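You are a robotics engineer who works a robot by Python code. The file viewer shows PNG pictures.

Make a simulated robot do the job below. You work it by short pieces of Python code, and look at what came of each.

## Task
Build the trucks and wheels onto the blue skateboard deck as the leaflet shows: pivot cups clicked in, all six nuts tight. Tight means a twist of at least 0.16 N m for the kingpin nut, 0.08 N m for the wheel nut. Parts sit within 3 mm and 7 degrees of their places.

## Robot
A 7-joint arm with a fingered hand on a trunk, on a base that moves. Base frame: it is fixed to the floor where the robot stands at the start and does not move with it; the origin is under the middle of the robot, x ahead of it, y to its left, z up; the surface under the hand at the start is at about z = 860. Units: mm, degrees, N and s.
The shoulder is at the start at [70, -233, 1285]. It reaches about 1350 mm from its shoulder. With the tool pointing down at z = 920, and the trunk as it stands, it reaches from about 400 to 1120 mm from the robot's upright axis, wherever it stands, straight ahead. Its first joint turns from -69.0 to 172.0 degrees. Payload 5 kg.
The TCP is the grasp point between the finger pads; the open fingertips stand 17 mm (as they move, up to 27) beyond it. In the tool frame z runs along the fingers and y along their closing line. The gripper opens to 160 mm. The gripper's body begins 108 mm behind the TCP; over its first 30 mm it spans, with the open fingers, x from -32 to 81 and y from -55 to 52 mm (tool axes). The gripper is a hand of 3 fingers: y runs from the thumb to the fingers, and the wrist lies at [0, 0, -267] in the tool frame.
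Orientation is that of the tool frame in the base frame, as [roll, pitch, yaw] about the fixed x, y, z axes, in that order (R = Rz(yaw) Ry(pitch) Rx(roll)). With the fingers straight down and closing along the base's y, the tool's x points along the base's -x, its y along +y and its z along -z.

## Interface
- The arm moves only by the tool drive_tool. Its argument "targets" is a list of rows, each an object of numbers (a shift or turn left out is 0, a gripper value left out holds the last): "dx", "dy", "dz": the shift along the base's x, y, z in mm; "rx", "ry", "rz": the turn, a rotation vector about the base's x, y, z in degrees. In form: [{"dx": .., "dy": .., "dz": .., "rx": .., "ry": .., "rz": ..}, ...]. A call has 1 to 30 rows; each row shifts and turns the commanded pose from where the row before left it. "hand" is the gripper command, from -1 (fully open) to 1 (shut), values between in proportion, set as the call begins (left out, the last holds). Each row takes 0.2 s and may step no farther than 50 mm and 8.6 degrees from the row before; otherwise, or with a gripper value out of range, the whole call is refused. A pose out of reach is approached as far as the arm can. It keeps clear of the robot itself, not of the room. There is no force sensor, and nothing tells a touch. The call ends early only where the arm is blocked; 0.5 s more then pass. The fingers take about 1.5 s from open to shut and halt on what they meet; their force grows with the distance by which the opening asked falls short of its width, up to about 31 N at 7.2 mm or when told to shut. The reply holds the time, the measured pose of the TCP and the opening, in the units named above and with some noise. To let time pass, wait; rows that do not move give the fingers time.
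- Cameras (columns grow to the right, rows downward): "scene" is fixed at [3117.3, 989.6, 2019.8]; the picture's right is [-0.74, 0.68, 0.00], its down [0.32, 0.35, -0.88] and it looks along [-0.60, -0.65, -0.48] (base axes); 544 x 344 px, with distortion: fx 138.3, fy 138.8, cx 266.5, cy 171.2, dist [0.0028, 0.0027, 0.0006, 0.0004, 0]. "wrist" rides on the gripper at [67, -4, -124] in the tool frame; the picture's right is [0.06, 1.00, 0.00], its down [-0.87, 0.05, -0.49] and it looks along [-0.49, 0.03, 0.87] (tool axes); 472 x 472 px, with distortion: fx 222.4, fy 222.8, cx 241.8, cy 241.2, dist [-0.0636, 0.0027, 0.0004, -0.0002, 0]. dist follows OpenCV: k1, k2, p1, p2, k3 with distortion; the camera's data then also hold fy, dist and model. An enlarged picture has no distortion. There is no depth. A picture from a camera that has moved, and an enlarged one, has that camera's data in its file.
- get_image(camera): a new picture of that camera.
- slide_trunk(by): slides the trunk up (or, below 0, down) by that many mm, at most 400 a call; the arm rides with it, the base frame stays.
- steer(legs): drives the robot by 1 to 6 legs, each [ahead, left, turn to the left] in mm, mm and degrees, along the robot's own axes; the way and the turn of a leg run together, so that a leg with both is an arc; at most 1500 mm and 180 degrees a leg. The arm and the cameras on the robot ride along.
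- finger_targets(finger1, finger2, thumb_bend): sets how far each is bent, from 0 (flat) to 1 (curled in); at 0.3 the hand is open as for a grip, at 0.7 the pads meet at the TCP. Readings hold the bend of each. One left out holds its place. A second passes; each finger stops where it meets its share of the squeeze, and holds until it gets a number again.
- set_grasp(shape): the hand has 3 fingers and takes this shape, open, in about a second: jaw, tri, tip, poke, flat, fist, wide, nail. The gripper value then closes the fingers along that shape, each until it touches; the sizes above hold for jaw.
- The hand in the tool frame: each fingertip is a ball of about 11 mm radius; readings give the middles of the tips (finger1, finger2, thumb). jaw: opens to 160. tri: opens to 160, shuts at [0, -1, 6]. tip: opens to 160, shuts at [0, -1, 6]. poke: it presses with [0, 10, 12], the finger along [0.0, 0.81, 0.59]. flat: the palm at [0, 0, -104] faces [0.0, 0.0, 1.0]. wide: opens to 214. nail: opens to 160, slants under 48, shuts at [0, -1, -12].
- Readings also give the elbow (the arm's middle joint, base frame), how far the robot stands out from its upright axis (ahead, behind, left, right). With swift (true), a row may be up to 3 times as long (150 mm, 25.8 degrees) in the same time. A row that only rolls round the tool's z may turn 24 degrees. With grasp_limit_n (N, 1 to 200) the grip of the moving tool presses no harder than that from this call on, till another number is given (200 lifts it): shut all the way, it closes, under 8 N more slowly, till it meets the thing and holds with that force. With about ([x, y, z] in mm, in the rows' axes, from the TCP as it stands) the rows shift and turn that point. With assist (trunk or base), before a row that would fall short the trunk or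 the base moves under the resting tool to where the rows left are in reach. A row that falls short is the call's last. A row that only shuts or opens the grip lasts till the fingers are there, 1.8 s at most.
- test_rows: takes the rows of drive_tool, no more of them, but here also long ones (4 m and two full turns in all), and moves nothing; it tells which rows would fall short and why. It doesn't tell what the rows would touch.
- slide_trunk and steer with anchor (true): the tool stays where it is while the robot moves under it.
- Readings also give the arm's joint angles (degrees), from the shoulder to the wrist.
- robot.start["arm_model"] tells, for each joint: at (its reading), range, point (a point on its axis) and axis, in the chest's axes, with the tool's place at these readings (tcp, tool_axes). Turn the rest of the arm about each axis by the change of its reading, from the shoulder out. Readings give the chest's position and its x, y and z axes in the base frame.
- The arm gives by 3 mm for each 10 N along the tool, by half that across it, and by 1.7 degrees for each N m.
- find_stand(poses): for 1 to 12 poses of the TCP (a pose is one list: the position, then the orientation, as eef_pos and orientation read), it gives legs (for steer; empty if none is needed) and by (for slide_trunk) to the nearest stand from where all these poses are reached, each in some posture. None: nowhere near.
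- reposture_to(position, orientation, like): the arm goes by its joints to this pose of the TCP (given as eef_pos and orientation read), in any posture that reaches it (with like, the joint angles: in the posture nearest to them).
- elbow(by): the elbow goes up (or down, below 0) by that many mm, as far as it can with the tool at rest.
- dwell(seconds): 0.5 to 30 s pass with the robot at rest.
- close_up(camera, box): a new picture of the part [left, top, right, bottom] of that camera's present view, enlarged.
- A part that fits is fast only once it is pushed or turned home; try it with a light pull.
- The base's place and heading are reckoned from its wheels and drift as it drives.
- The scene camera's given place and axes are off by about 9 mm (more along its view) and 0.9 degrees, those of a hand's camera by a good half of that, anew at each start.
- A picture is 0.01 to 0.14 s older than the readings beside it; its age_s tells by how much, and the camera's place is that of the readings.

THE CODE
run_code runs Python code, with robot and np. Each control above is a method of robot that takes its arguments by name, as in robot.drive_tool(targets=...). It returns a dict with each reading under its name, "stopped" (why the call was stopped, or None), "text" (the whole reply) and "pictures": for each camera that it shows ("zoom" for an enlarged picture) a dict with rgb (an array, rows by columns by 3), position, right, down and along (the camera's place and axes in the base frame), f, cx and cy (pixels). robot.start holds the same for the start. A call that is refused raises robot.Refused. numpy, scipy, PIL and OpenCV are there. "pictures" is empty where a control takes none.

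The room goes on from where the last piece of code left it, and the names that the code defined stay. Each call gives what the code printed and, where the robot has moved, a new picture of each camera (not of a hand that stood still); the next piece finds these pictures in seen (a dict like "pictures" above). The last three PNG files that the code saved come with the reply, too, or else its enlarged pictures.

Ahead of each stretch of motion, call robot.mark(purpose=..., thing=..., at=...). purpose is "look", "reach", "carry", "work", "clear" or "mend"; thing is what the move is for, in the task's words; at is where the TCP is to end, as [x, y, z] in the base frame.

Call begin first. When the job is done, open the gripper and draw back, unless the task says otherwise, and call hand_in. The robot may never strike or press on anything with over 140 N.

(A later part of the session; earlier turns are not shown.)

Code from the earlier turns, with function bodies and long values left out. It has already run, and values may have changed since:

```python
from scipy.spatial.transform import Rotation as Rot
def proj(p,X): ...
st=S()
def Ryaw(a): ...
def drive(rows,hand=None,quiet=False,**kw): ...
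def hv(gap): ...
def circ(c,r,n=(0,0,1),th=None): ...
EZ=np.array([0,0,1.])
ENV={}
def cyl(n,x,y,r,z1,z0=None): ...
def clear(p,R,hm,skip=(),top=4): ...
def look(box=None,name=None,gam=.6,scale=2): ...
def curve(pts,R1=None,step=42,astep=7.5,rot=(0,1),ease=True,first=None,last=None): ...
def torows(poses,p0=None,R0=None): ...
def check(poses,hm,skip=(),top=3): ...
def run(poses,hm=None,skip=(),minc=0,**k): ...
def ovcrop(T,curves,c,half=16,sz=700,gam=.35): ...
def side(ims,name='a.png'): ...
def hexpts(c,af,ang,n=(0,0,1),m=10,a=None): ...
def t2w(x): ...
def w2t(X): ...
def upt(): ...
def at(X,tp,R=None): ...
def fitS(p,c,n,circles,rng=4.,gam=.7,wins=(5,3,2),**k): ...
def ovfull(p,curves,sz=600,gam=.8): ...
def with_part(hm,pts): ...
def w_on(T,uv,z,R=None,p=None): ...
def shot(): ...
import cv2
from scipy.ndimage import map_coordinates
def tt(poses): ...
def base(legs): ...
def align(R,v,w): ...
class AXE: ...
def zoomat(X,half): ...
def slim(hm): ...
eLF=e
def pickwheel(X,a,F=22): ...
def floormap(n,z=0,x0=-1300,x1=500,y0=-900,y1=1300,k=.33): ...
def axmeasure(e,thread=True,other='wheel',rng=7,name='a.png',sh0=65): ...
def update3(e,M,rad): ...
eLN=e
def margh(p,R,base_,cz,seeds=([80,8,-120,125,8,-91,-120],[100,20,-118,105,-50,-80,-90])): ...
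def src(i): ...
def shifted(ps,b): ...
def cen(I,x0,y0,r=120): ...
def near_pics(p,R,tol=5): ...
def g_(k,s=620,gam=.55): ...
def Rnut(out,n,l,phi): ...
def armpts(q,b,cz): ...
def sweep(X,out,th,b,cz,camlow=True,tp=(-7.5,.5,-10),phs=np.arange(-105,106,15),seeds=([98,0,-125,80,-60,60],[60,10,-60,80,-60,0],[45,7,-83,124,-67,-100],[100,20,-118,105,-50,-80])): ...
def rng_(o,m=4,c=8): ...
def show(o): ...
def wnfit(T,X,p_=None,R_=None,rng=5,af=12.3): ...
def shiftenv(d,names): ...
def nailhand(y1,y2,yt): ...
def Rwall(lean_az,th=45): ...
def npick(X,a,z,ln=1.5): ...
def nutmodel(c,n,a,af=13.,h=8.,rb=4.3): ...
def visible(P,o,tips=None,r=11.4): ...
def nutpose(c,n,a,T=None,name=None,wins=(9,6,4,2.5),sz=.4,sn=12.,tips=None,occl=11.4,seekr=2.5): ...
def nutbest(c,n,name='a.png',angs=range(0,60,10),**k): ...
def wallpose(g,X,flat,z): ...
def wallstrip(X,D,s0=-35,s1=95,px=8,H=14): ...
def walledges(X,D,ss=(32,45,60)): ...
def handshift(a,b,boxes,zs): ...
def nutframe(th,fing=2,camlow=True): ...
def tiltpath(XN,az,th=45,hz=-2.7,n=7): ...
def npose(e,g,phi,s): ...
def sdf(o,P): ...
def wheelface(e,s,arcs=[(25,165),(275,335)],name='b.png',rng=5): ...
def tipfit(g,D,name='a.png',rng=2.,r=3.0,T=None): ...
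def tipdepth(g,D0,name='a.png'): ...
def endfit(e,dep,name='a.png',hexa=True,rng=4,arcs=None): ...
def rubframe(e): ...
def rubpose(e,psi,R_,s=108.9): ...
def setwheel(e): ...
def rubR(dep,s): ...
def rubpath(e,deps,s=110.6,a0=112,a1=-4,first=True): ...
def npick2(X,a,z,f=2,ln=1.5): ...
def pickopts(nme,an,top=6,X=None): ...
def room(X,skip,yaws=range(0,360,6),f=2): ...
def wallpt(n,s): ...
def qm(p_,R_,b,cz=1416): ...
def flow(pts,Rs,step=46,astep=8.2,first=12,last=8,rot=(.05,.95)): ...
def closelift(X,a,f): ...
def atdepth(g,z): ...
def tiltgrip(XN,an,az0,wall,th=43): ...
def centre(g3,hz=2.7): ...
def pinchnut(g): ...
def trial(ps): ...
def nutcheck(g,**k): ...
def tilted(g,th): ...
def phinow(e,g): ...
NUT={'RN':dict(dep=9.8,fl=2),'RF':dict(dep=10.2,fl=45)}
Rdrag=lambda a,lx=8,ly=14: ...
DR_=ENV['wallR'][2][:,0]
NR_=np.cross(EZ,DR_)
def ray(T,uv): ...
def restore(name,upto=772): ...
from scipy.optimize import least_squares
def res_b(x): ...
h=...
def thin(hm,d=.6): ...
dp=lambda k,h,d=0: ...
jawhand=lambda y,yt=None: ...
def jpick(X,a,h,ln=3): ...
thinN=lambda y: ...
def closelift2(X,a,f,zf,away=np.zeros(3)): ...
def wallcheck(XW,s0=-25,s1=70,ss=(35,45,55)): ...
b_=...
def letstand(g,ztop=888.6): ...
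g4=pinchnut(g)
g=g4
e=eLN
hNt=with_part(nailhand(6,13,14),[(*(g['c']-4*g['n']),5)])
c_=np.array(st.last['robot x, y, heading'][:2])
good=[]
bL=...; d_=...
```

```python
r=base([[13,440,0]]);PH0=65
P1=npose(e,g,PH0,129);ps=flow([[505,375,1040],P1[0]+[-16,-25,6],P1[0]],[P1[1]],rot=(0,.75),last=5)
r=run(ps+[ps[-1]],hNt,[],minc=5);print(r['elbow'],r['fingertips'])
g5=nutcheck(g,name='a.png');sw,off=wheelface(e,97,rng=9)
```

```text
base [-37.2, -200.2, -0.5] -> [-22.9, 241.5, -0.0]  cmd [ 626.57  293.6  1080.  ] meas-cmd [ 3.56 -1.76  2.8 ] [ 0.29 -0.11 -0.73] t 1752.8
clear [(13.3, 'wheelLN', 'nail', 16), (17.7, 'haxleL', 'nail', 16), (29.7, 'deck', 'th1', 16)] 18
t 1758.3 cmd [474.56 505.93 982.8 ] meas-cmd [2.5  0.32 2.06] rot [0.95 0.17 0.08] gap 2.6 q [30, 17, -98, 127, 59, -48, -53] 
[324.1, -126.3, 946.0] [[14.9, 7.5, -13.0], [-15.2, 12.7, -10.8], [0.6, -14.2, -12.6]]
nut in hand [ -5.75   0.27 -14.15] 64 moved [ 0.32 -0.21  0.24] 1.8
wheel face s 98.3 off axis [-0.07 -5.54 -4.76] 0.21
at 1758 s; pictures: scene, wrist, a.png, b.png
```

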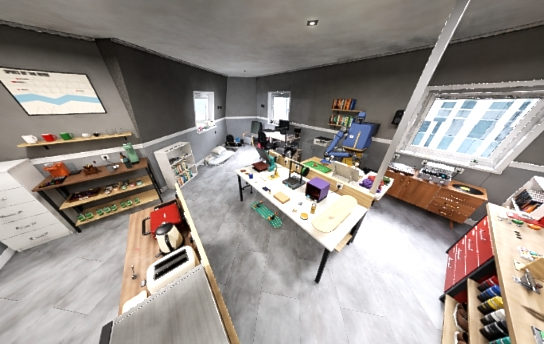

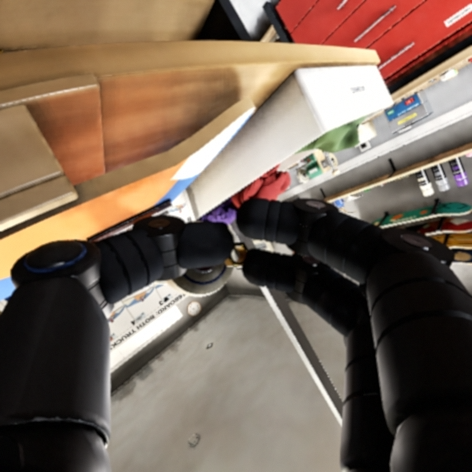

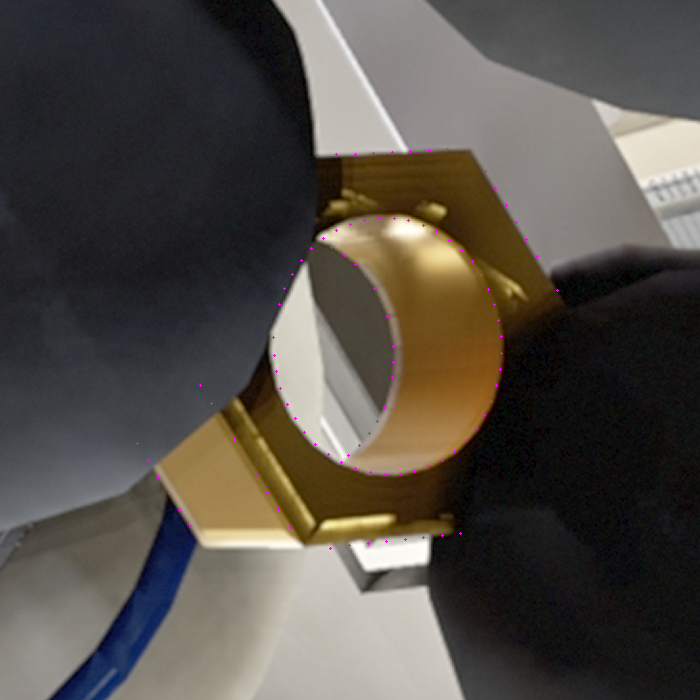

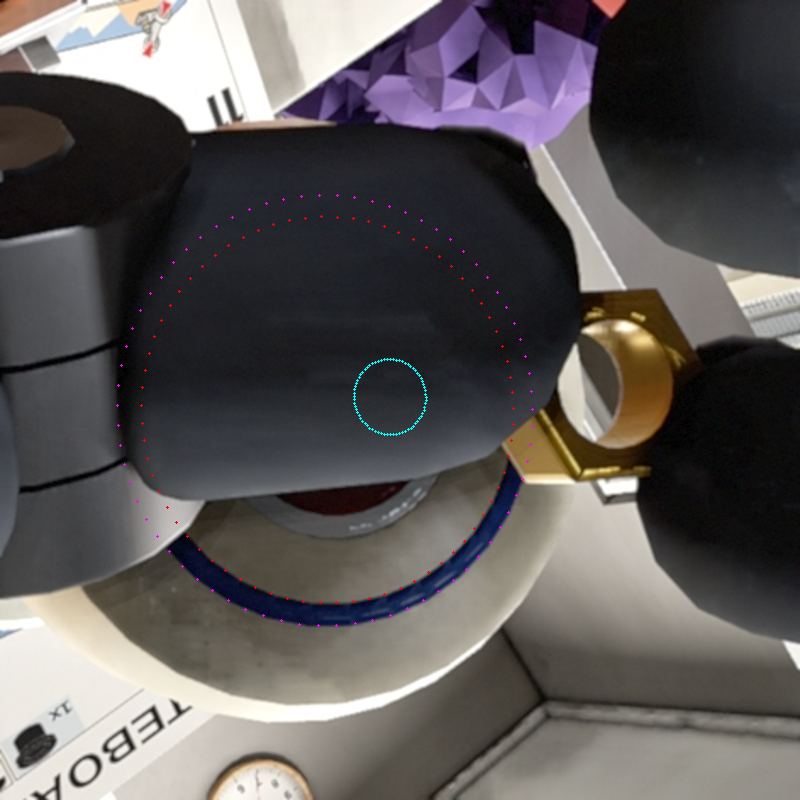

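```python
g=dict(g5);g['n']=(g5['n']+g4['n'])/np.linalg.norm(g5['n']+g4['n']);e.A=e.A+e.out*(sw-97)+off+[0,0,.3];setwheel(e);AR=[(-12,150),(280,325)]
robot.mark(purpose='work',thing='wheel nut',at=list(map(float,npose(e,g,PH0,102)[0])))
run([npose(e,g,PH0,s) for s in(122,118,116,116)])
g5=nutcheck(g);sw,off=wheelface(e,97,arcs=AR);off2=tipfit(g5,4.5,rng=3)
if abs(sw-97)<1.6 and np.linalg.norm(off)<1.5:
    e.A=e.A+.5*(sw-97)*e.out+.7*off
    run([npose(e,g,PH0,s) for s in(114.2,112.7,112.7)]);g6=nutcheck(g);off2=tipfit(g6,1.2,rng=2);sw,off=wheelface(e,97,arcs=AR)
```

```text
t 1759.3 cmd [486.35 499.97 978.86] meas-cmd [3.91 1.06 2.52] rot [0.79 0.19 0.13] gap 2.6 q [31, 18, -97, 127, 58, -48, -53] 
nut in hand [ -5.73   0.29 -14.11] 79 moved [0.02 0.02 0.03] 0.9
wheel face s 97.3 off axis [ 0.01  0.5  -0.16] 0.19
tip off the nut axis [0.01 0.5  0.85] per mm deeper [0.01 0.44 0.21] 0.235
t 1760.0 cmd [489.51 500.26 978.77] meas-cmd [4.6  1.   2.29] rot [0.79 0.12 0.05] gap 2.6 q [31, 18, -97, 126, 58, -48, -52] 
nut in hand [ -5.73   0.28 -14.11] 75 moved [0.02 0.01 0.04] 0.8
tip off the nut axis [ 0.   -0.08  0.8 ] per mm deeper [0.01 0.44 0.21] 0.331
wheel face s 97.2 off axis [-0.   -0.1  -0.12] 0.17
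at 1760 s; pictures: scene, wrist, a.png, b.png
```

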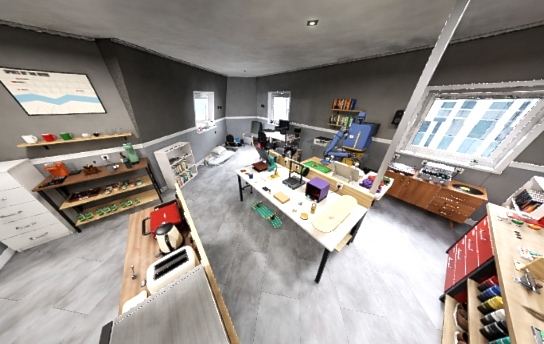

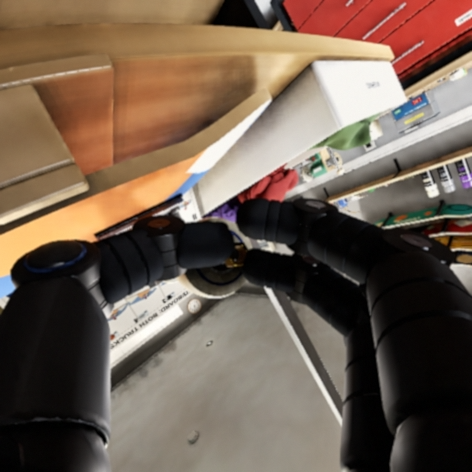

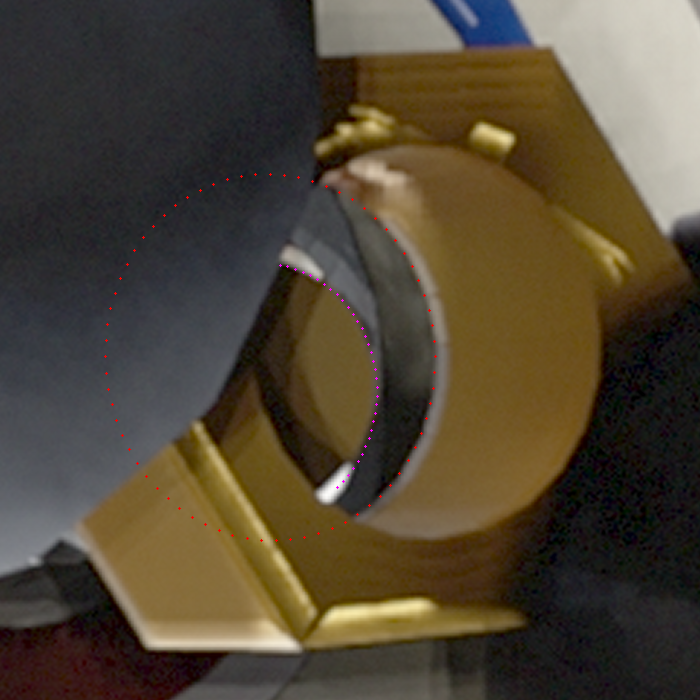

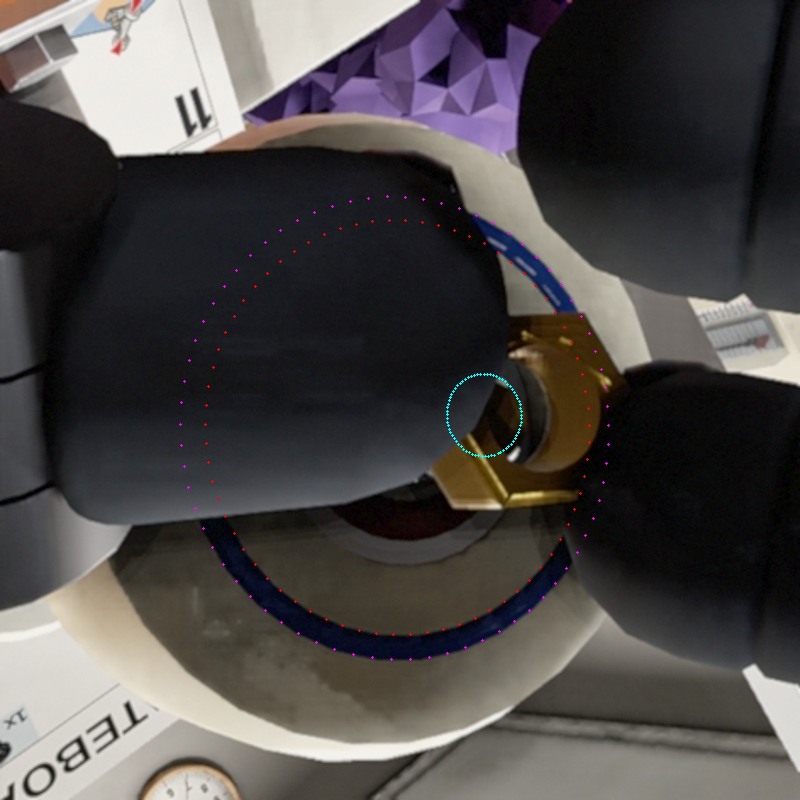

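```python
e.A=e.A+[0,-.15,.7]
run([npose(e,g,PH0,s) for s in(112.4,111,109.5,108,106.5,105,104,104)])
g7=nutcheck(g6,sn=3);dep,off=tipdepth(g7,7.3);sw,_=wheelface(e,97,arcs=AR,name=None)
if 6.5<dep<8.6 and np.linalg.norm(off)<.5:
    gt=[tilted(g,th) for th in(1.5,3)];sE=104-(9.8-dep);e.A=e.A+.6*off
    run([npose(e,g_t,PH0,s) for g_t,s in zip(gt+[gt[-1]]*2,(103.4,102.6,sE,sE))])
    g9=nutpose(g7['c'],g7['n'],g7['a'],seekr=1.5,sn=5,sz=.1);print(g9['c'],g9['n'],g9['sc'],'axis off',round(np.degrees(np.arccos(st.R.apply(g9['n'])@e.out)),1));dep,off=tipdepth(g9,9.3,name='b.png');print(st.last['fingertips'])
```

```text
t 1761.8 cmd [498.2  499.96 979.52] meas-cmd [3.53 1.19 1.6 ] rot [ 0.78  0.17 -0.05] gap 2.6 q [32, 19, -97, 126, 57, -49, -50] 
nut in hand [ -5.75   0.19 -14.06] 65 moved [-0.02 -0.09  0.05] 3.7
tip off the nut axis [ 0.01  0.26 -0.18] per mm deeper [-0.    0.44  0.15] 0.341
tip in the nut 7.71 sideways [ 0.01  0.08 -0.24]
wheel face s 96.5 off axis [ 0.01  0.29 -0.72] 0.18
tips above the inner face [21.8  5.4  5.3]
tips above the inner face [21.9  5.   5.7]
t 1762.6 cmd [500.24 500.34 979.8 ] meas-cmd [1.58 0.61 1.63] rot [ 0.71 -0.07  0.32] gap 2.5 q [32, 18, -96, 126, 57, -48, -46] 
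[ -5.75  -0.2  -13.95] [ 0.62  0.37 -0.69] 61 axis off 3.1
tip off the nut axis [0.   0.22 0.05] per mm deeper [0.01 0.41 0.12] 0.346
tip in the nut 9.83 sideways [ 0.    0.   -0.01]
[[14.9, 7.5, -13.0], [-15.2, 12.7, -10.8], [0.4, -13.9, -12.9]]
at 1763 s; pictures: scene, wrist, a.png, b.png
```

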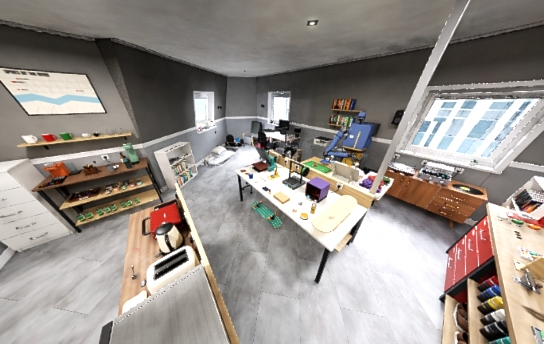

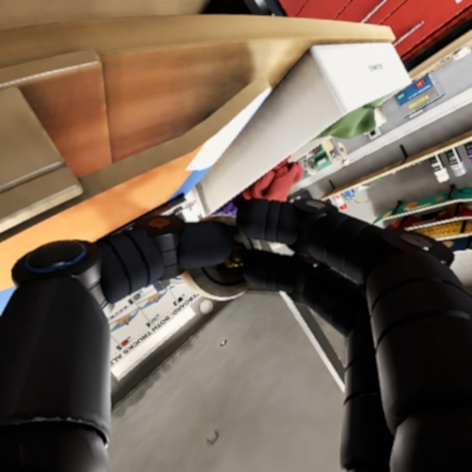

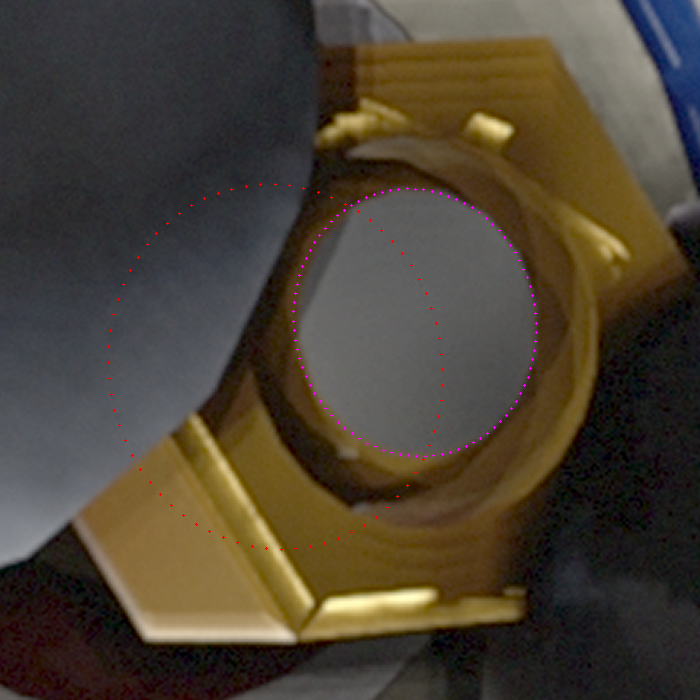

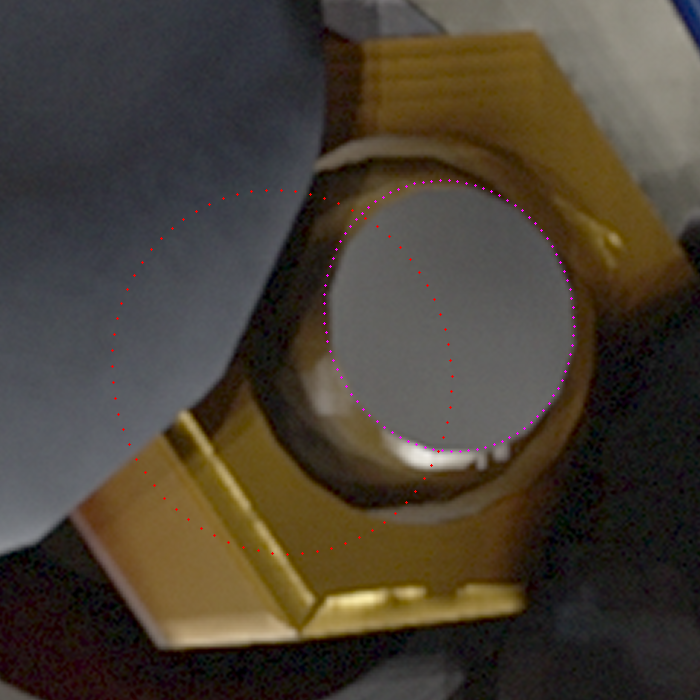

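```python
g=dict(g9);g['n']=st.R.inv().apply(e.out);s_=111.5-9.8;e.A=t2w(g['c']-8*g['n'])-e.out*s_
p0=phinow(e,g);phs=[p0+k for k in(3,9,17,25,32,37,38)]
ps=[npose(e,g,ph,s_+.2-.1*(ph-p0)/38) for ph in phs];print(p0,check(ps,hNt,['wheelLN','haxleL'],2))
robot.mark(purpose='work',thing='wheel nut',at=list(map(float,ps[-1][0])))
r=run(ps+[ps[-1]]);print(r['fingertips'],r['elbow']);PH1=phs[-1]
g10=nutpose(g9['c'],g9['n'],g9['a'],seekr=2.,sn=2,sz=.1);print(g10['c'],g10['sc'],'moved in grip',((g10['c']-g['c'])).round(2),'turned in grip',round(np.degrees(np.arcsin(np.cross(g9['a'],g10['a'])@g['n'])),1));dep,off=tipdepth(g10,9.8,name=None)
run([npose(e,g,PH1,s_+k) for k in(1,2.2,2.2)])
g11=nutpose(g10['c'],g10['n'],g10['a'],seekr=2.,sn=2,sz=.1);print('along the axis',round((g11['c']-g10['c'])@g10['n'],2));dep,off=tipdepth(g11,9.8)
```

```text
64.99999999998607 [(-1.4, 'deck', 'th1', 6), (33.9, 'hmidL', 'nail', 0)]
t 1764.5 cmd [500.14 503.21 988.16] meas-cmd [3.14 2.31 1.92] rot [0.92 0.09 0.26] gap 0.2 q [28, 21, -98, 116, 56, -11, -12] 
[[14.9, 7.3, -12.7], [-14.3, 11.1, -11.7], [0.7, -11.9, -14.5]] [296.2, -156.7, 937.4]
[ -5.35   0.28 -13.69] 27 moved in grip [0.4  0.48 0.27] turned in grip 0.4
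tip off the nut axis [ 0.11  0.87 -1.2 ] per mm deeper [-0.01  0.23  0.33] 0.347
tip in the nut 8.58 sideways [ 0.1   1.15 -0.8 ]
t 1766.0 cmd [498.04 503.25 988.15] meas-cmd [3.38 1.23 2.42] rot [ 0.92 -0.04  0.32] gap 0.2 q [28, 21, -98, 116, 56, -11, -12] 
along the axis -0.41
tip off the nut axis [0.12 2.37 0.65] per mm deeper [-0.    0.27  0.3 ] 0.294
tip in the nut 14.90 sideways [ 0.13  1.02 -0.89]
at 1766 s; pictures: scene, wrist, a.png
```

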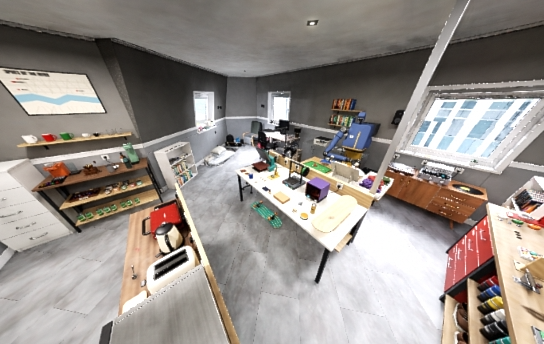

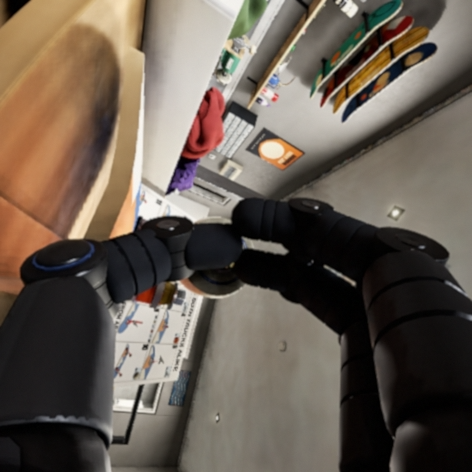

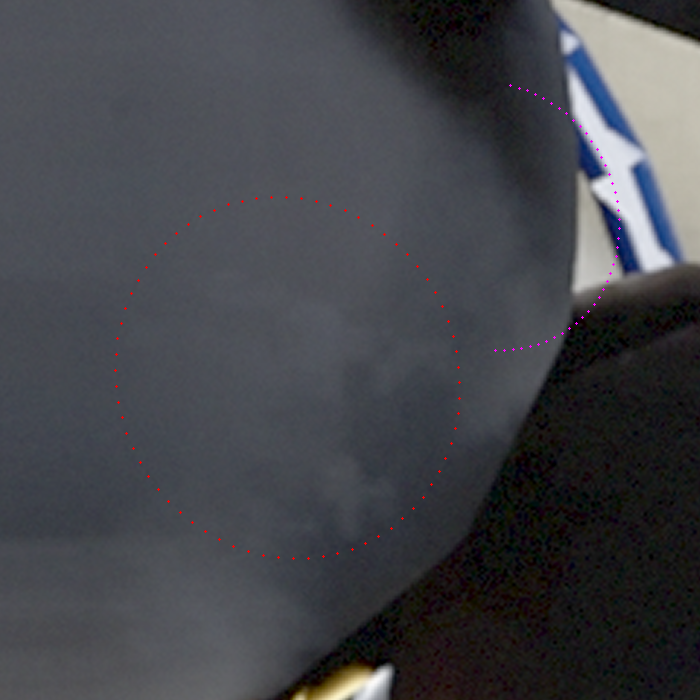

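```python
robot.mark(purpose='clear',thing='wheel nut',at=list(map(float,npose(e,g,PH1-25,s_+24)[0])))
drive(torows([npose(e,g,PH1-d,s_+k) for d,k in((0,4),(1,8),(5,13))]),quiet=True)
r=run([npose(e,g,PH1-d,s_+k) for d,k in((12,17),(19,20),(24,21),(25,21),(25,21))],hand=hv(34));print(r['fingertips'])
X_,nd=endfit(e,10)
```

```text
t 1769.2 cmd [479.25 502.32 982.31] meas-cmd [3.94 0.35 2.13] rot [ 0.88 -0.05  0.4 ] gap 32.1 q [29, 20, -98, 124, 56, -34, -35] 
[[15.2, 27.0, -10.8], [-14.6, 26.8, -10.3], [0.2, -28.2, -13.0]]
tip off model: along 1.39 across [-0.01 -1.27 -1.71] wheel off tip [ 0.03  1.23 -0.54] res 0.68 1.03 | nut depth, flats (np.float64(10.2), 54)
at 1769 s; pictures: scene, wrist, a.png
```

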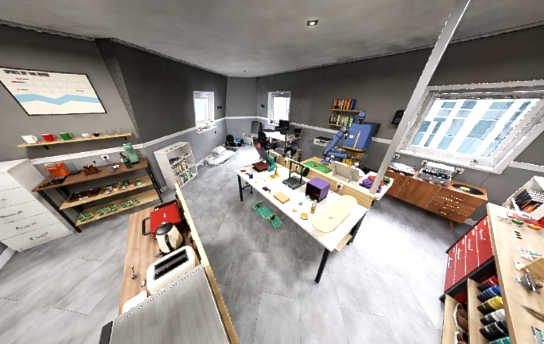

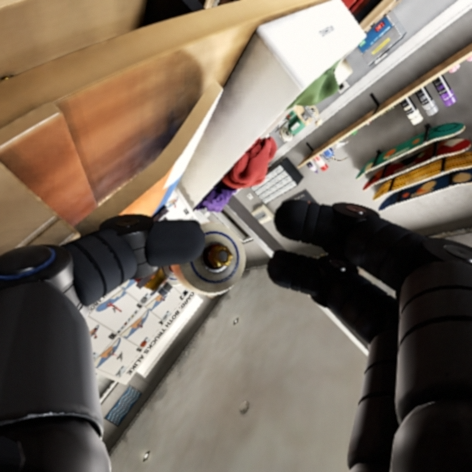

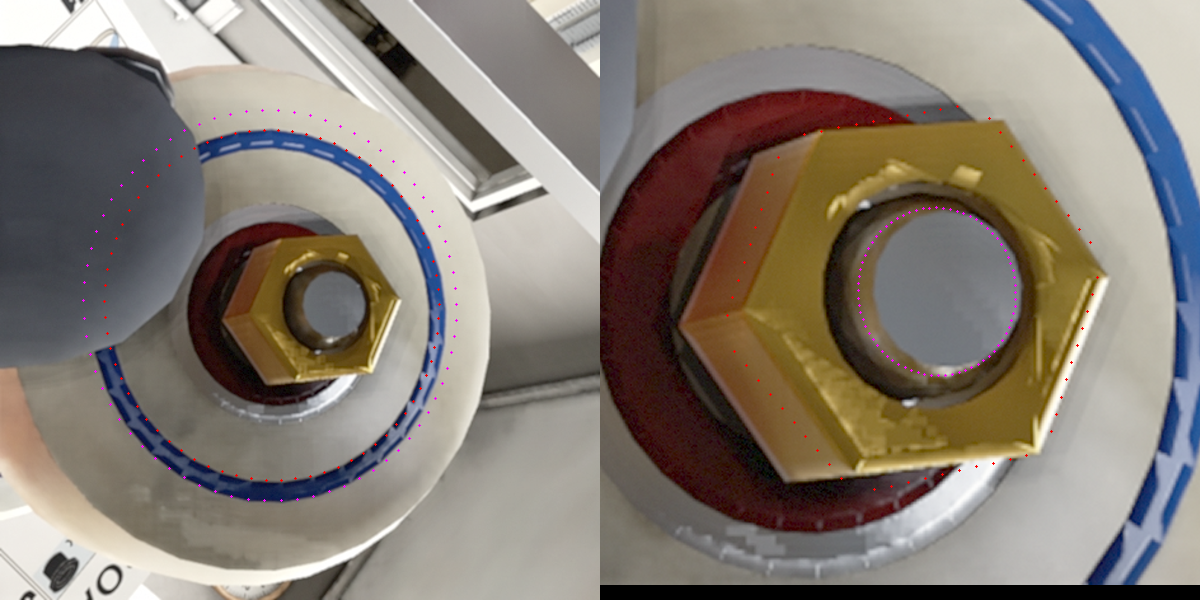

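```python
def endfit(e,dep,name='a.png',hexa=True,rng=3,arcs=None):
    """axle end seen from outside: wheel rings, the axle's end face and the nut; gives the tip's place and how deep it is in the nut"""
    d=st.R.inv().apply(e.out);T=zoomat(e.A+e.out*101,44);o=np.array(T['position']);c0=w2t(e.A+e.out*97);v0=(c0-o)/((c0-o)@d)
    def arcs_(c):
        th=np.linspace(0,2*np.pi,72,endpoint=False);P=circ(c,17.5,d,th);m=visible(P,o,r=13.5);uv=proj(T,P)-proj(T,c);an=np.degrees(np.arctan2(uv[:,1],uv[:,0]));return [((a-2.6)%360,(a+2.6)%360) for a in an[m]]
    A_=arcs or arcs_(c0);f=min((fitS(T,c0+k*v0,d,[(18.45,0,A_,0),(16.55,0,A_,0)],rng=rng,free=False,sz=30,wins=(6,3,2,1.5)) for k in(-5,0,5)),key=lambda f:f['res'])
    T2=zoomat(t2w(f['c']+11*d),16);t=fitS(T2,f['c']+14.5*d,d,[(3.0,0,None,0)],rng=1.6,free=False,sz=.001,wins=(5,3,2));v=t['c']-o;tip=o+v*((f['c']+14.5*d-o)@d)/(v@d);X=t2w(tip)
    best=None
    if hexa:
        a0=np.cross(d,st.R.inv().apply(EZ));a0/=np.linalg.norm(a0);G=cv2.GaussianBlur((T2['rgb']/255.)**.6,(0,0),1.2)
        for dp in np.arange(max(7,dep-3),min(15.6,dep+4),.1):
            for an in range(0,60,2):
                P,N=hexpts(tip+(8-dp)*d,13,an,d,a=a0);m=visible(P,o);sm=lambda k:np.array([map_coordinates(G[:,:,j],proj(T2,P[m]+k*N[m])[:,::-1].T,order=1,mode='nearest') for j in range(3)])
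                sc_=np.mean(np.linalg.norm(sm(.1)-sm(-.1),axis=0)**.5)
                if best is None or sc_>best[0]: best=(sc_,dp,an,proj(T2,P))
    dA=X-(e.A+e.out*111.5);print('tip off model: along %.2f'%(dA@e.out),'across',(dA-e.out*(dA@e.out)).round(2),'wheel off tip',(t2w(f['c'])+14.5*e.out-X).round(2),'res',round(f['res'],2),round(t['res'],2),'| nut depth, flats',best and (round(best[1],1),best[2]))
    if name: side([ovfull(T,f['curves'],600,.6),ovcrop(T2,t['curves']+([best[3]] if best else []),tip-4*d,11,600,.5)],name)
    return X,(best[1:3] if best else None)
X_,nd=endfit(e,10)
XB=np.r_[ENV['wnutB'][1],874.3];NL_=-NR_;tTh=np.array([0,-56.5,5.]);hJ90=jawhand(56)
def Rth(a,ly=6): return align(Ryaw(a),np.array([0,-np.sin(np.radians(ly)),np.cos(np.radians(ly))]),-EZ)
for a in(161,126,91): print(a,clear(at(XB+1.5*NL_+[0,0,9.6],tTh,Rth(a)),Rth(a),hJ90,['floor','bench','wnutB'],3))
RB=Rth(161);Ph=at(XB+[0,0,32]+14*NL_-8*DR_,tTh,RB)
for rot in((.2,.95),(.3,1),(.1,.8)):
    ps=flow([st.p+[-10,-30,25],[500,390,1075],[660,250,1075],Ph+[-14,4,35],Ph],[RB],rot=rot,first=10,last=7);print(len(ps),check(ps[:8],nailhand(27,27,28),[],2),check(ps[8:],hJ90,[],2),tt(ps)[:150])
```

```text
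tip off model: along -6.54 across [0.03 1.53 0.33] wheel off tip [-0.   -0.26 -0.58] res 0.28 0.36 | nut depth, flats (np.float64(9.9), 48)
161 [(0.3, 'wallL', 'th2'), (22.1, 'easel', 'th1'), (32.4, 'wallN', 'f22')]
126 [(0.9, 'wallL', 'th2'), (3.5, 'wallN', 'f12'), (24.8, 'easel', 'th0')]
91 [(1.4, 'wallL', 'th2'), (19.7, 'deck', 'f21'), (22.9, 'wallN', 'f12')]
28 [(15.1, 'deck', 'th1', 0), (16.3, 'wheelLN', 'th2', 0)] [(22.5, 'wnutB', 'th2', 19), (23.8, 'wallL', 'th2', 19)] every row is in reach
fingertips at the last pose, as now bent (base frame): [[836.0, 97.0, 933.0], [808.0, 107.0, 933.0], [841.0, 155.0, 928.0]]
28 [(15.1, 'deck', 'th1', 0), (16.4, 'wheelLN', 'th2', 0)] [(22.1, 'deck', 'th1', 0), (22.5, 'wnutB', 'th2', 19)] every row is in reach
fingertips at the last pose, as now bent (base frame): [[836.0, 97.0, 932.0], [808.0, 107.0, 933.0], [841.0, 155.0, 928.0]]
28 [(15.2, 'deck', 'th1', 0), (16.4, 'wheelLN', 'th2', 0)] [(22.5, 'wnutB', 'th2', 19), (23.8, 'wallL', 'th2', 19)] every row is in reach
fingertips at the last pose, as now bent (base frame): [[837.0, 97.0, 933.0], [808.0, 107.0, 933.0], [841.0, 155.0, 928.0]]
at 1769 s; pictures: scene, wrist, a.png
```

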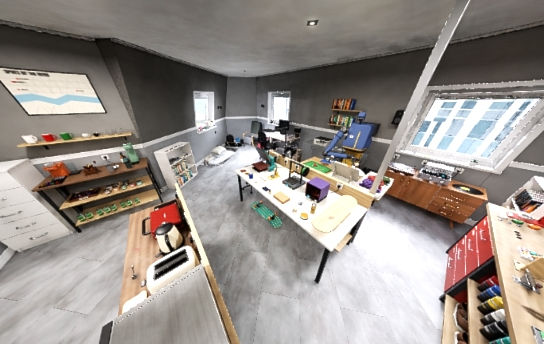

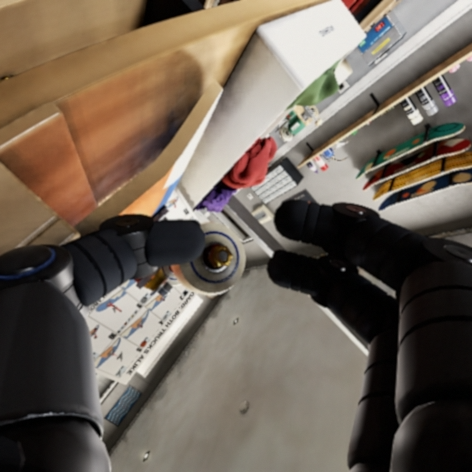

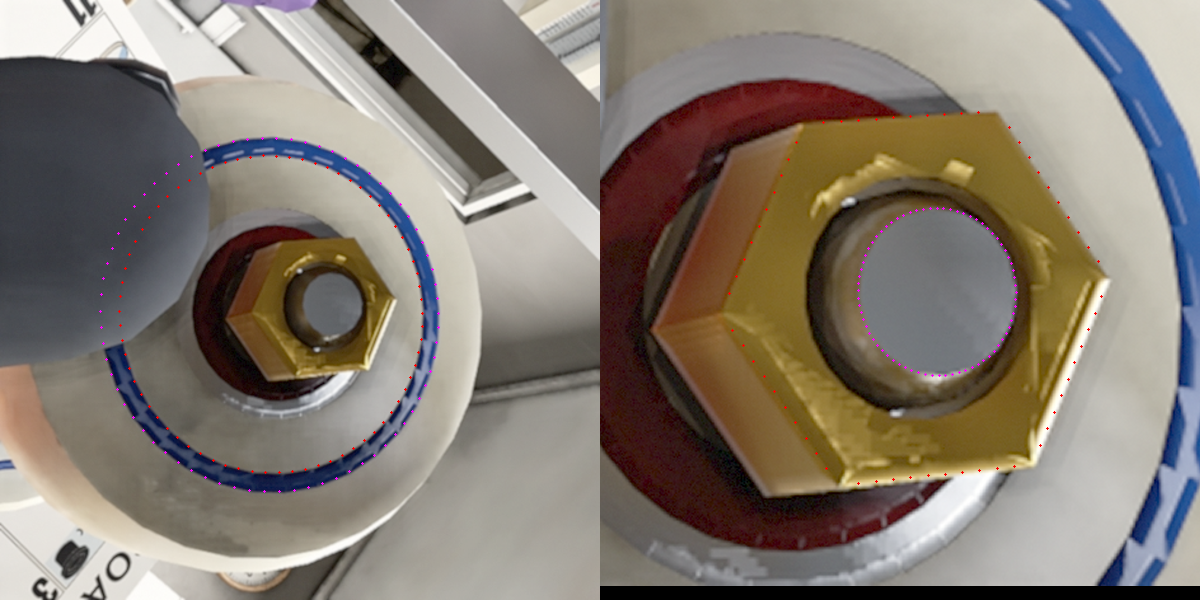

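```python
NUT['LN']=dict(dep=9.9,fl=48);eLN.A=X_-eLN.out*111.5;eLF.A=eLF.A+[6.5,0,0]
for e_ in(eLN,eLF): e_.out=Rot.from_euler('z',-.8,degrees=True).apply(e_.out);setwheel(e_)
shiftenv([6,0,0],[n for n in ENV if n.endswith('L') and n!='wallL' or n.startswith('tailL')]);shiftenv([3,0,0],['deck'])
ps=flow([st.p+[-10,-30,25],[500,390,1075],[660,250,1075],Ph+[-14,4,35],Ph],[RB],rot=(.15,.9),first=10,last=7)
robot.mark(purpose='reach',thing='wheel nut',at=list(map(float,at(XB+[0,0,9.6],tTh,RB))))
print(check(ps[:9],nailhand(27,27,28),[],2),check(ps[9:],hJ90,[],2));assert tt(ps).startswith('every')
drive(torows(ps[:9]),quiet=True);r=run(ps[9:]+[ps[-1]],hand=hv(90));print(r['fingertips'],r['elbow'])
T=zoomat(XB,50);W,an,g_1=wnfit(T,XB,rng=9,af=12.8);print(W,an,g_1['sc']);tTh=np.array(r['fingertips'][2]);T2=zoomat(t2w(tTh),50)
side([ovfull(T,g_1['curves'],600,.6),ovfull(T2,[proj(T2,circ(tTh,10.5,(tTh-T2['position'])/np.linalg.norm(tTh-T2['position'])))],600,.45)],'a.png')
Xw_=W+11*NR_;Xw_[2]=881.5;im,I=wallstrip(Xw_,DR_,s0=-30,s1=50,px=12,H=24);im.save('b.png')
```

```text
[(17.8, 'deck', 'th1', 0), (22.9, 'wheelLN', 'th2', 0)] [(22.5, 'wnutB', 'th2', 18), (23.8, 'wallL', 'th2', 18)]
t 1776.5 cmd [826.63 124.88 917.18] meas-cmd [2.89 0.78 1.08] rot [-0.15  0.42 -0.8 ] gap 89.6 q [100, 16, -126, 82, -65, 13, -95] 
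[[15.1, 56.4, 6.0], [-15.5, 55.1, 5.9], [0.5, -56.7, 4.7]] [591.7, -121.0, 1489.8]
[863.2  191.97 874.3 ] 48.97428357441144 30
camera along, across, up 37.110311256867504 -77.57997535593184 150.8636962508358
at 1777 s; pictures: scene, wrist, a.png, b.png
```

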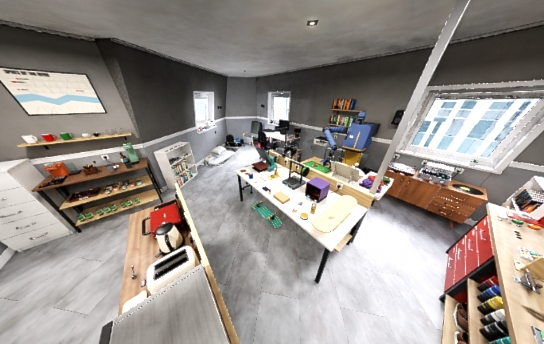

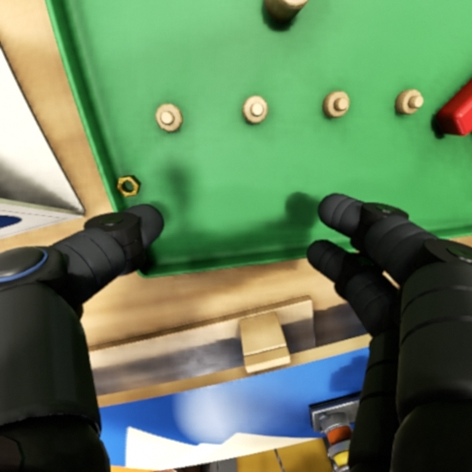

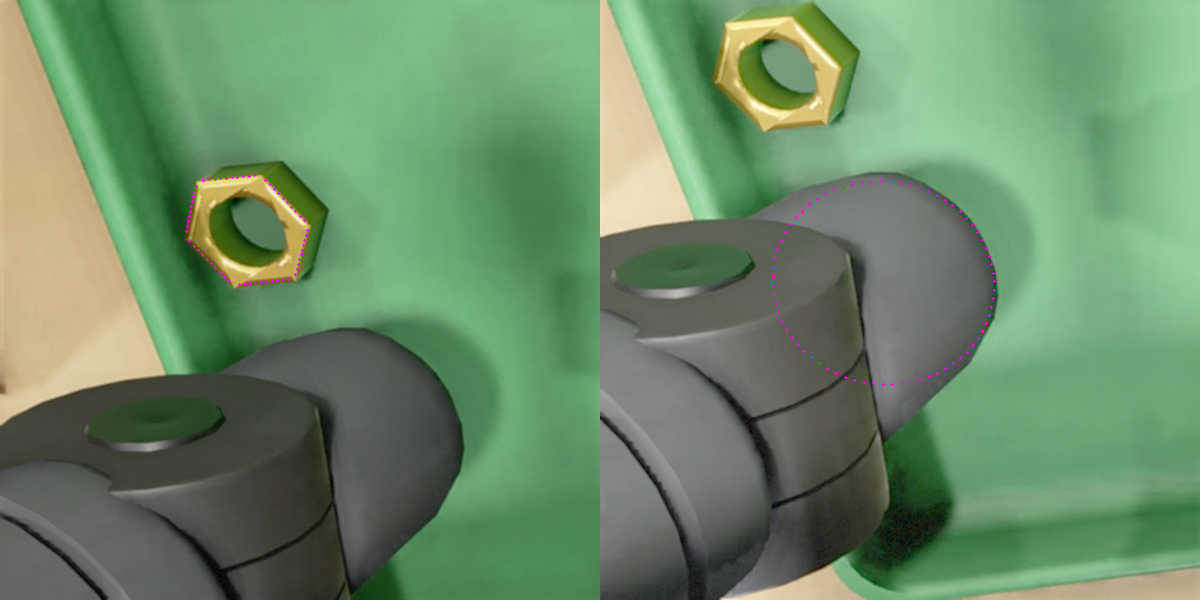

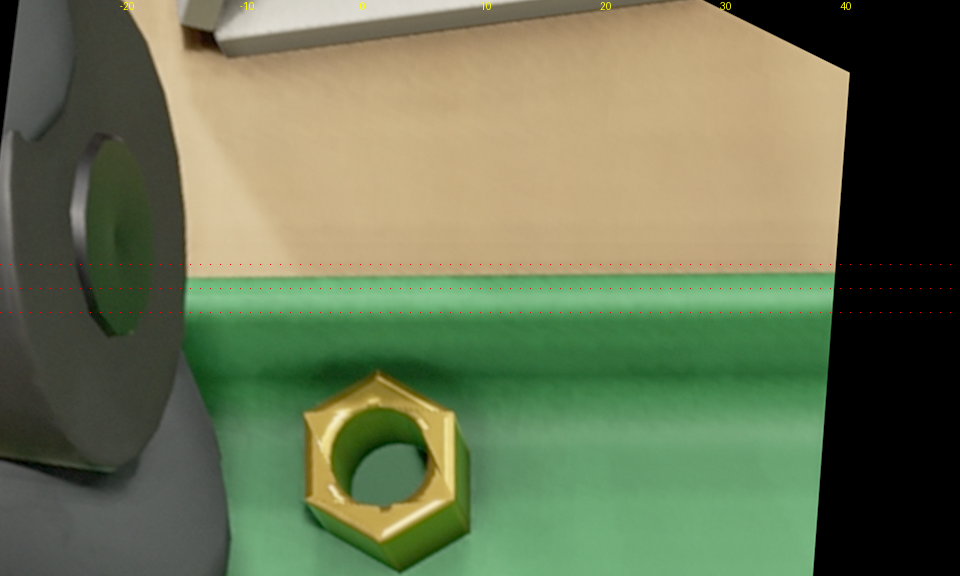

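```python
gB=nutbest(w2t(W),upt(),seekr=2)
for i in range(3): gB=nutpose(gB['c'],upt(),gB['a'],T=gB['T'],sz=3,seekr=0,wins=(7,4,2.5),sn=.3)
print('by size',t2w(gB['c']),gB['sc'],gB['res'])
Pp=[]
for n in('peg1s','peg2s','peg3s','peg4s'):
    X=np.r_[ENV[n][1]+[2,1],881.];T=zoomat(X,30);f=fitS(T,w2t(X),upt(),[(3.6,0,None,0)],rng=5,free=False,sz=.001);Pp.append(w_on(T,proj(T,f['c']),881.));print(n,Pp[-1].round(1),round(f['res'],2))
print(np.linalg.norm(np.diff(Pp,axis=0),axis=1).round(2),np.linalg.norm(Pp[3]-Pp[0]).round(2),t2w(T['position']));ovfull(T,f['curves'],400,.7).save('a.png')
```

```text
nut [ 12.69 -79.29  34.45] [ 0.01  0.12 -0.99] world axis [ 0.01 -0.01  1.  ] fit 131 / 146 0.31
by size [863.13 191.91 874.62] 125 0.30316197344300305
peg1s [858.9 -15.1 881. ] 0.75
peg2s [871.8  43.  881. ] 0.75
peg3s [884.1  95.8 881. ] 0.45
peg4s [893.7 147.7 881. ] 0.43
[59.56 54.12 52.8 ] 166.46 [ 887.05  119.58 1032.36]
at 1777 s; pictures: a.png
```

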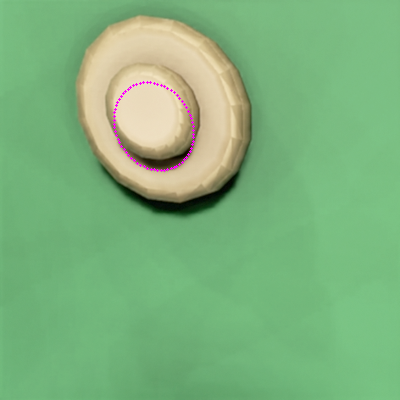

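```python
oB=t2w(np.array(gB['T']['position']));WB=t2w(gB['c']);Bz=lambda z:oB+(WB-oB)*(z-oB[2])/(WB[2]-oB[2]);XB=Bz(873.);tTh=np.array([.9,-56.6,4.7])
o_=ENV['wallL'];ENV['wallL']=('box',o_[1]+((XB-o_[1])@NR_+10.95)*NR_,o_[2],o_[3]);cyl('wnutB',XB[0],XB[1],7,865,873)
bp=lambda v,h,a=161:(at(XB+v+[0,0,10.1+h],tTh,Rth(a)),Rth(a))
run([bp(8*NL_-4*DR_,13),bp(3.5*NL_-1*DR_,6),bp(1.9*NL_,2.6),bp(1.7*NL_,1.8),bp(1.7*NL_,1.8)]);a_=shot();i0=ovfull(zoomat(XB,44),[],600,.5)
PB=[(150,90,215,150),(250,80,310,135),(340,75,400,125),(250,330,320,400),(120,10,330,50)];PZ=[874,874,874,915,870]
for h in(-.3,-1.5,-2.7,-3.7):
    drive(torows([bp(1.7*NL_,h)]*2),quiet=True);look();b_=shot();hs=handshift(a_,b_,PB,PZ);lag=hs[2]-(b_['p']-a_['p'])[2];print(h,hs,round(lag,2),st.last['fingertips'][2],(st.m-st.p).round(1))
    if lag>.8: break
hB=h;T=zoomat(XB,44);side([i0,ovfull(T,[proj(T,hexpts(w2t(XB+[0,0,z]),13,49,upt(),a=st.R.inv().apply([1.,0,0]))[0]) for z in(0,-8)],600,.5)],'a.png')
```

```text
t 1777.8 cmd [843.54 138.52 895.49] meas-cmd [3.04 2.92 4.39] rot [-0.11  0.36 -0.87] gap 88.3 q [98, 14, -126, 77, -64, 14, -96] 
Traceback (most recent call last):
  File "code804", line 7, in <module>
    drive(torows([bp(1.7*NL_,h)]*2),quiet=True);look();b_=shot();hs=handshift(a_,b_,PB,PZ);lag=hs[2]-(b_['p']-a_['p'])[2];print(h,hs,round(lag,2),st.last['fingertips'][2],(st.m-st.p).round(1))
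                                                                    ~~~~~~~~~^^^^^^^^^^^^^
  File "code706", line 5, in handshift
    d,cc=shiftv(a,b,bx);uv=np.array([(bx[0]+bx[2])/2,(bx[1]+bx[3])/2]);X=w_on(b['T'],uv,z);f=lambda s:proj(b['T'],st.R.inv().apply(X-s-st.p));J=np.array([f(e_)-f(np.zeros(3)) for e_ in np.eye(3)]).T;rowsA.append(J);rhs.append(d)
         ~~~~~~^^^^^^^^
  File "code589", line 6, in shiftv
    wm=np.eye(2,3,dtype=np.float32);cc,wm=cv2.findTransformECC(g[0],g[1],wm,cv2.MOTION_TRANSLATION,(3,100,1e-6),m,3);return wm[:,2].round(2),round(cc,3)
                                          ~~~~~~~~~~~~~~~~~~~~^^^^^^^^^^^^^^^^^^^^^^^^^^^^^^^^^^^^^^^^^^^^^^^^^^^^^^
cv2.error: OpenCV(4.12.0) /io/opencv/modules/video/src/ecc.cpp:589: error: (-7:Iterations do not converge) The algorithm stopped before its convergence. The correlation is going to be minimized. Images may be uncorrelated or non-overlapped in function 'findTransformECC'
at 1778 s; pictures: scene, wrist, 5779_zoom.png, 5781_zoom.png, 5784_zoom.png
```

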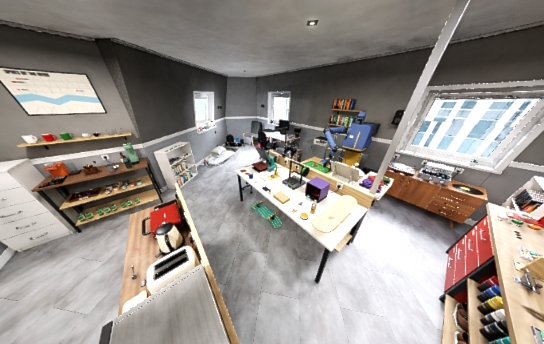

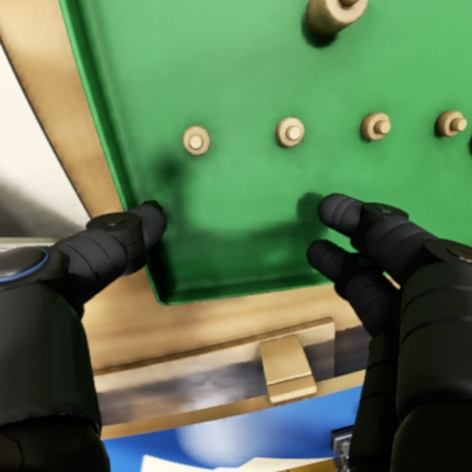

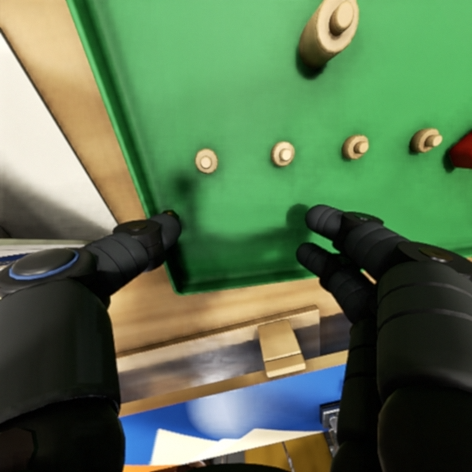

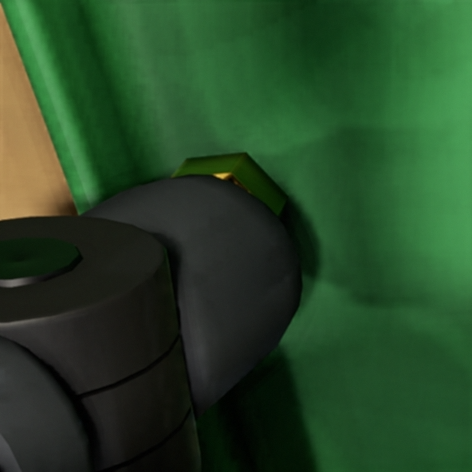

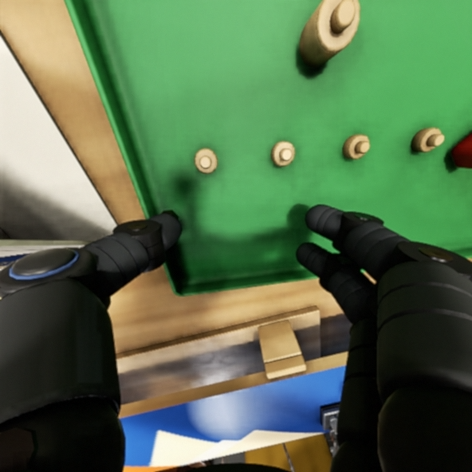

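```python
PB=[(185,140,225,180),(264,133,304,173),(336,127,376,167),(408,120,446,160),(295,10,365,75),(250,312,320,385)];PZ=[875,875,875,875,890,880]
print(handshift(a_,b_,PB,PZ),b_['p']-a_['p'],st.last['fingertips'],(st.m-st.p).round(1))
T=zoomat(XB,44);side([i0,ovfull(T,[proj(T,hexpts(w2t(XB+[0,0,z]),13,49,upt(),a=st.R.inv().apply([1.,0,0]))[0]) for z in(0,-8)],600,.5)],'a.png')
```

```text
[-0.22 -0.2  -1.38] [ 0.   0.  -2.1] [[15.1, 56.4, 6.0], [-15.5, 55.1, 5.9], [0.5, -54.9, 5.0]] [3.1 2.1 3.5]
at 1778 s; pictures: a.png
```

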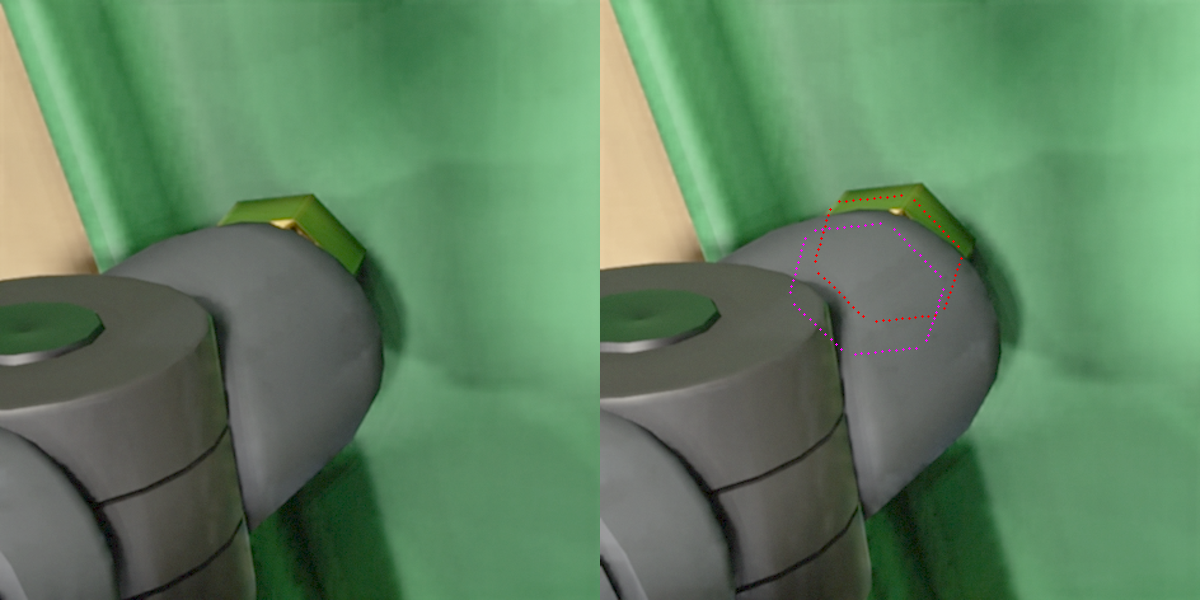

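```python
k_=T['rgb'].shape[1]/600;o=np.array(T['position'])
def ballfit(T,px,z):
    o=np.array(T['position']);V=np.array([ray(T,*p)[1] for p in px]);f=least_squares(lambda x:np.linalg.norm(np.cross(V,np.r_[x[:2],z]-o),axis=1)-x[2],[0,-55,10.5]);print('ball',f.x.round(2),f.fun.round(2));return np.r_[f.x[:2],z]
bc=ballfit(T,np.array([(262,210),(300,217),(340,237),(375,275),(396,320),(399,350),(393,385),(375,425)])*k_-.5,5.)
for zf in(867,865,863,861):
    C=np.array([w_on(T,np.array(p)*k_-.5,zf) for p in((246,191),(320,183),(373,247))]);Xc=C[0]+C[2]-C[1];wl=[w_on(T,np.array(p)*k_-.5,zf+15.2) for p in((14,0),(105,255))]
    print(zf,np.linalg.norm(np.diff(C,axis=0),axis=1).round(2),'ball - nut top (along, inward, up)',((t2w(bc)-Xc-[0,0,8])@np.c_[DR_,NL_,EZ]).round(2),'nut from the wall',[round((Xc-w)@NL_-3.2,1) for w in wl],(Xc-XB).round(1))
```

```text
ball [ -0.75 -57.12  12.44] [-0.09  0.05  0.11 -0.06  0.02 -0.02 -0.09  0.08]
867 [7.12 7.81] ball - nut top (along, inward, up) [-2.72 -1.    7.45] nut from the wall [np.float64(7.9), np.float64(8.1)] [ 0.8 -2.2 -6. ]
865 [7.22 7.92] ball - nut top (along, inward, up) [-2.01 -0.32  9.45] nut from the wall [np.float64(8.2), np.float64(8.3)] [ 0.2 -1.4 -8. ]
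863 [7.32 8.03] ball - nut top (along, inward, up) [-1.3   0.37 11.45] nut from the wall [np.float64(8.4), np.float64(8.6)] [ -0.4  -0.6 -10. ]
861 [7.42 8.14] ball - nut top (along, inward, up) [-0.59  1.06 13.45] nut from the wall [np.float64(8.7), np.float64(8.8)] [ -0.9   0.3 -12. ]
at 1778 s; pictures: none, as the robot has not moved
```

```python
az=lambda a:np.array([np.cos(np.radians(a)),np.sin(np.radians(a)),0.])
XB=XB+[.2,-.6,0];PV=XB+7.4*az(199);v0=(t2w(tTh)-XB)*[1,1,0];hB=-.6;v1=5.6*az(199)+.5*NL_
robot.mark(purpose='work',thing='wheel nut',at=list(map(float,bp(v1,hB,91)[0])))
i0=ovfull(zoomat(XB,44),[],600,.5)
run([bp(v0+(v1-v0)*u,hB) for u in(.25,.65,1,1)]);print(st.last['fingertips'])
T=zoomat(XB,44);side([i0,ovfull(T,[proj(T,hexpts(w2t(XB+[0,0,z]),13,49,upt(),a=st.R.inv().apply([1.,0,0]))[0]) for z in(-8,)],600,.5)],'a.png')
```

```text
t 1779.6 cmd [838.68 137.28 893.09] meas-cmd [3.65 2.52 4.44] rot [ 0.26  0.12 -1.09] gap 91.9 q [98, 14, -126, 78, -64, 13, -96] 
[[15.1, 56.4, 6.0], [-15.5, 55.1, 5.9], [-0.6, -56.4, 5.1]]
at 1780 s; pictures: scene, wrist, a.png
```

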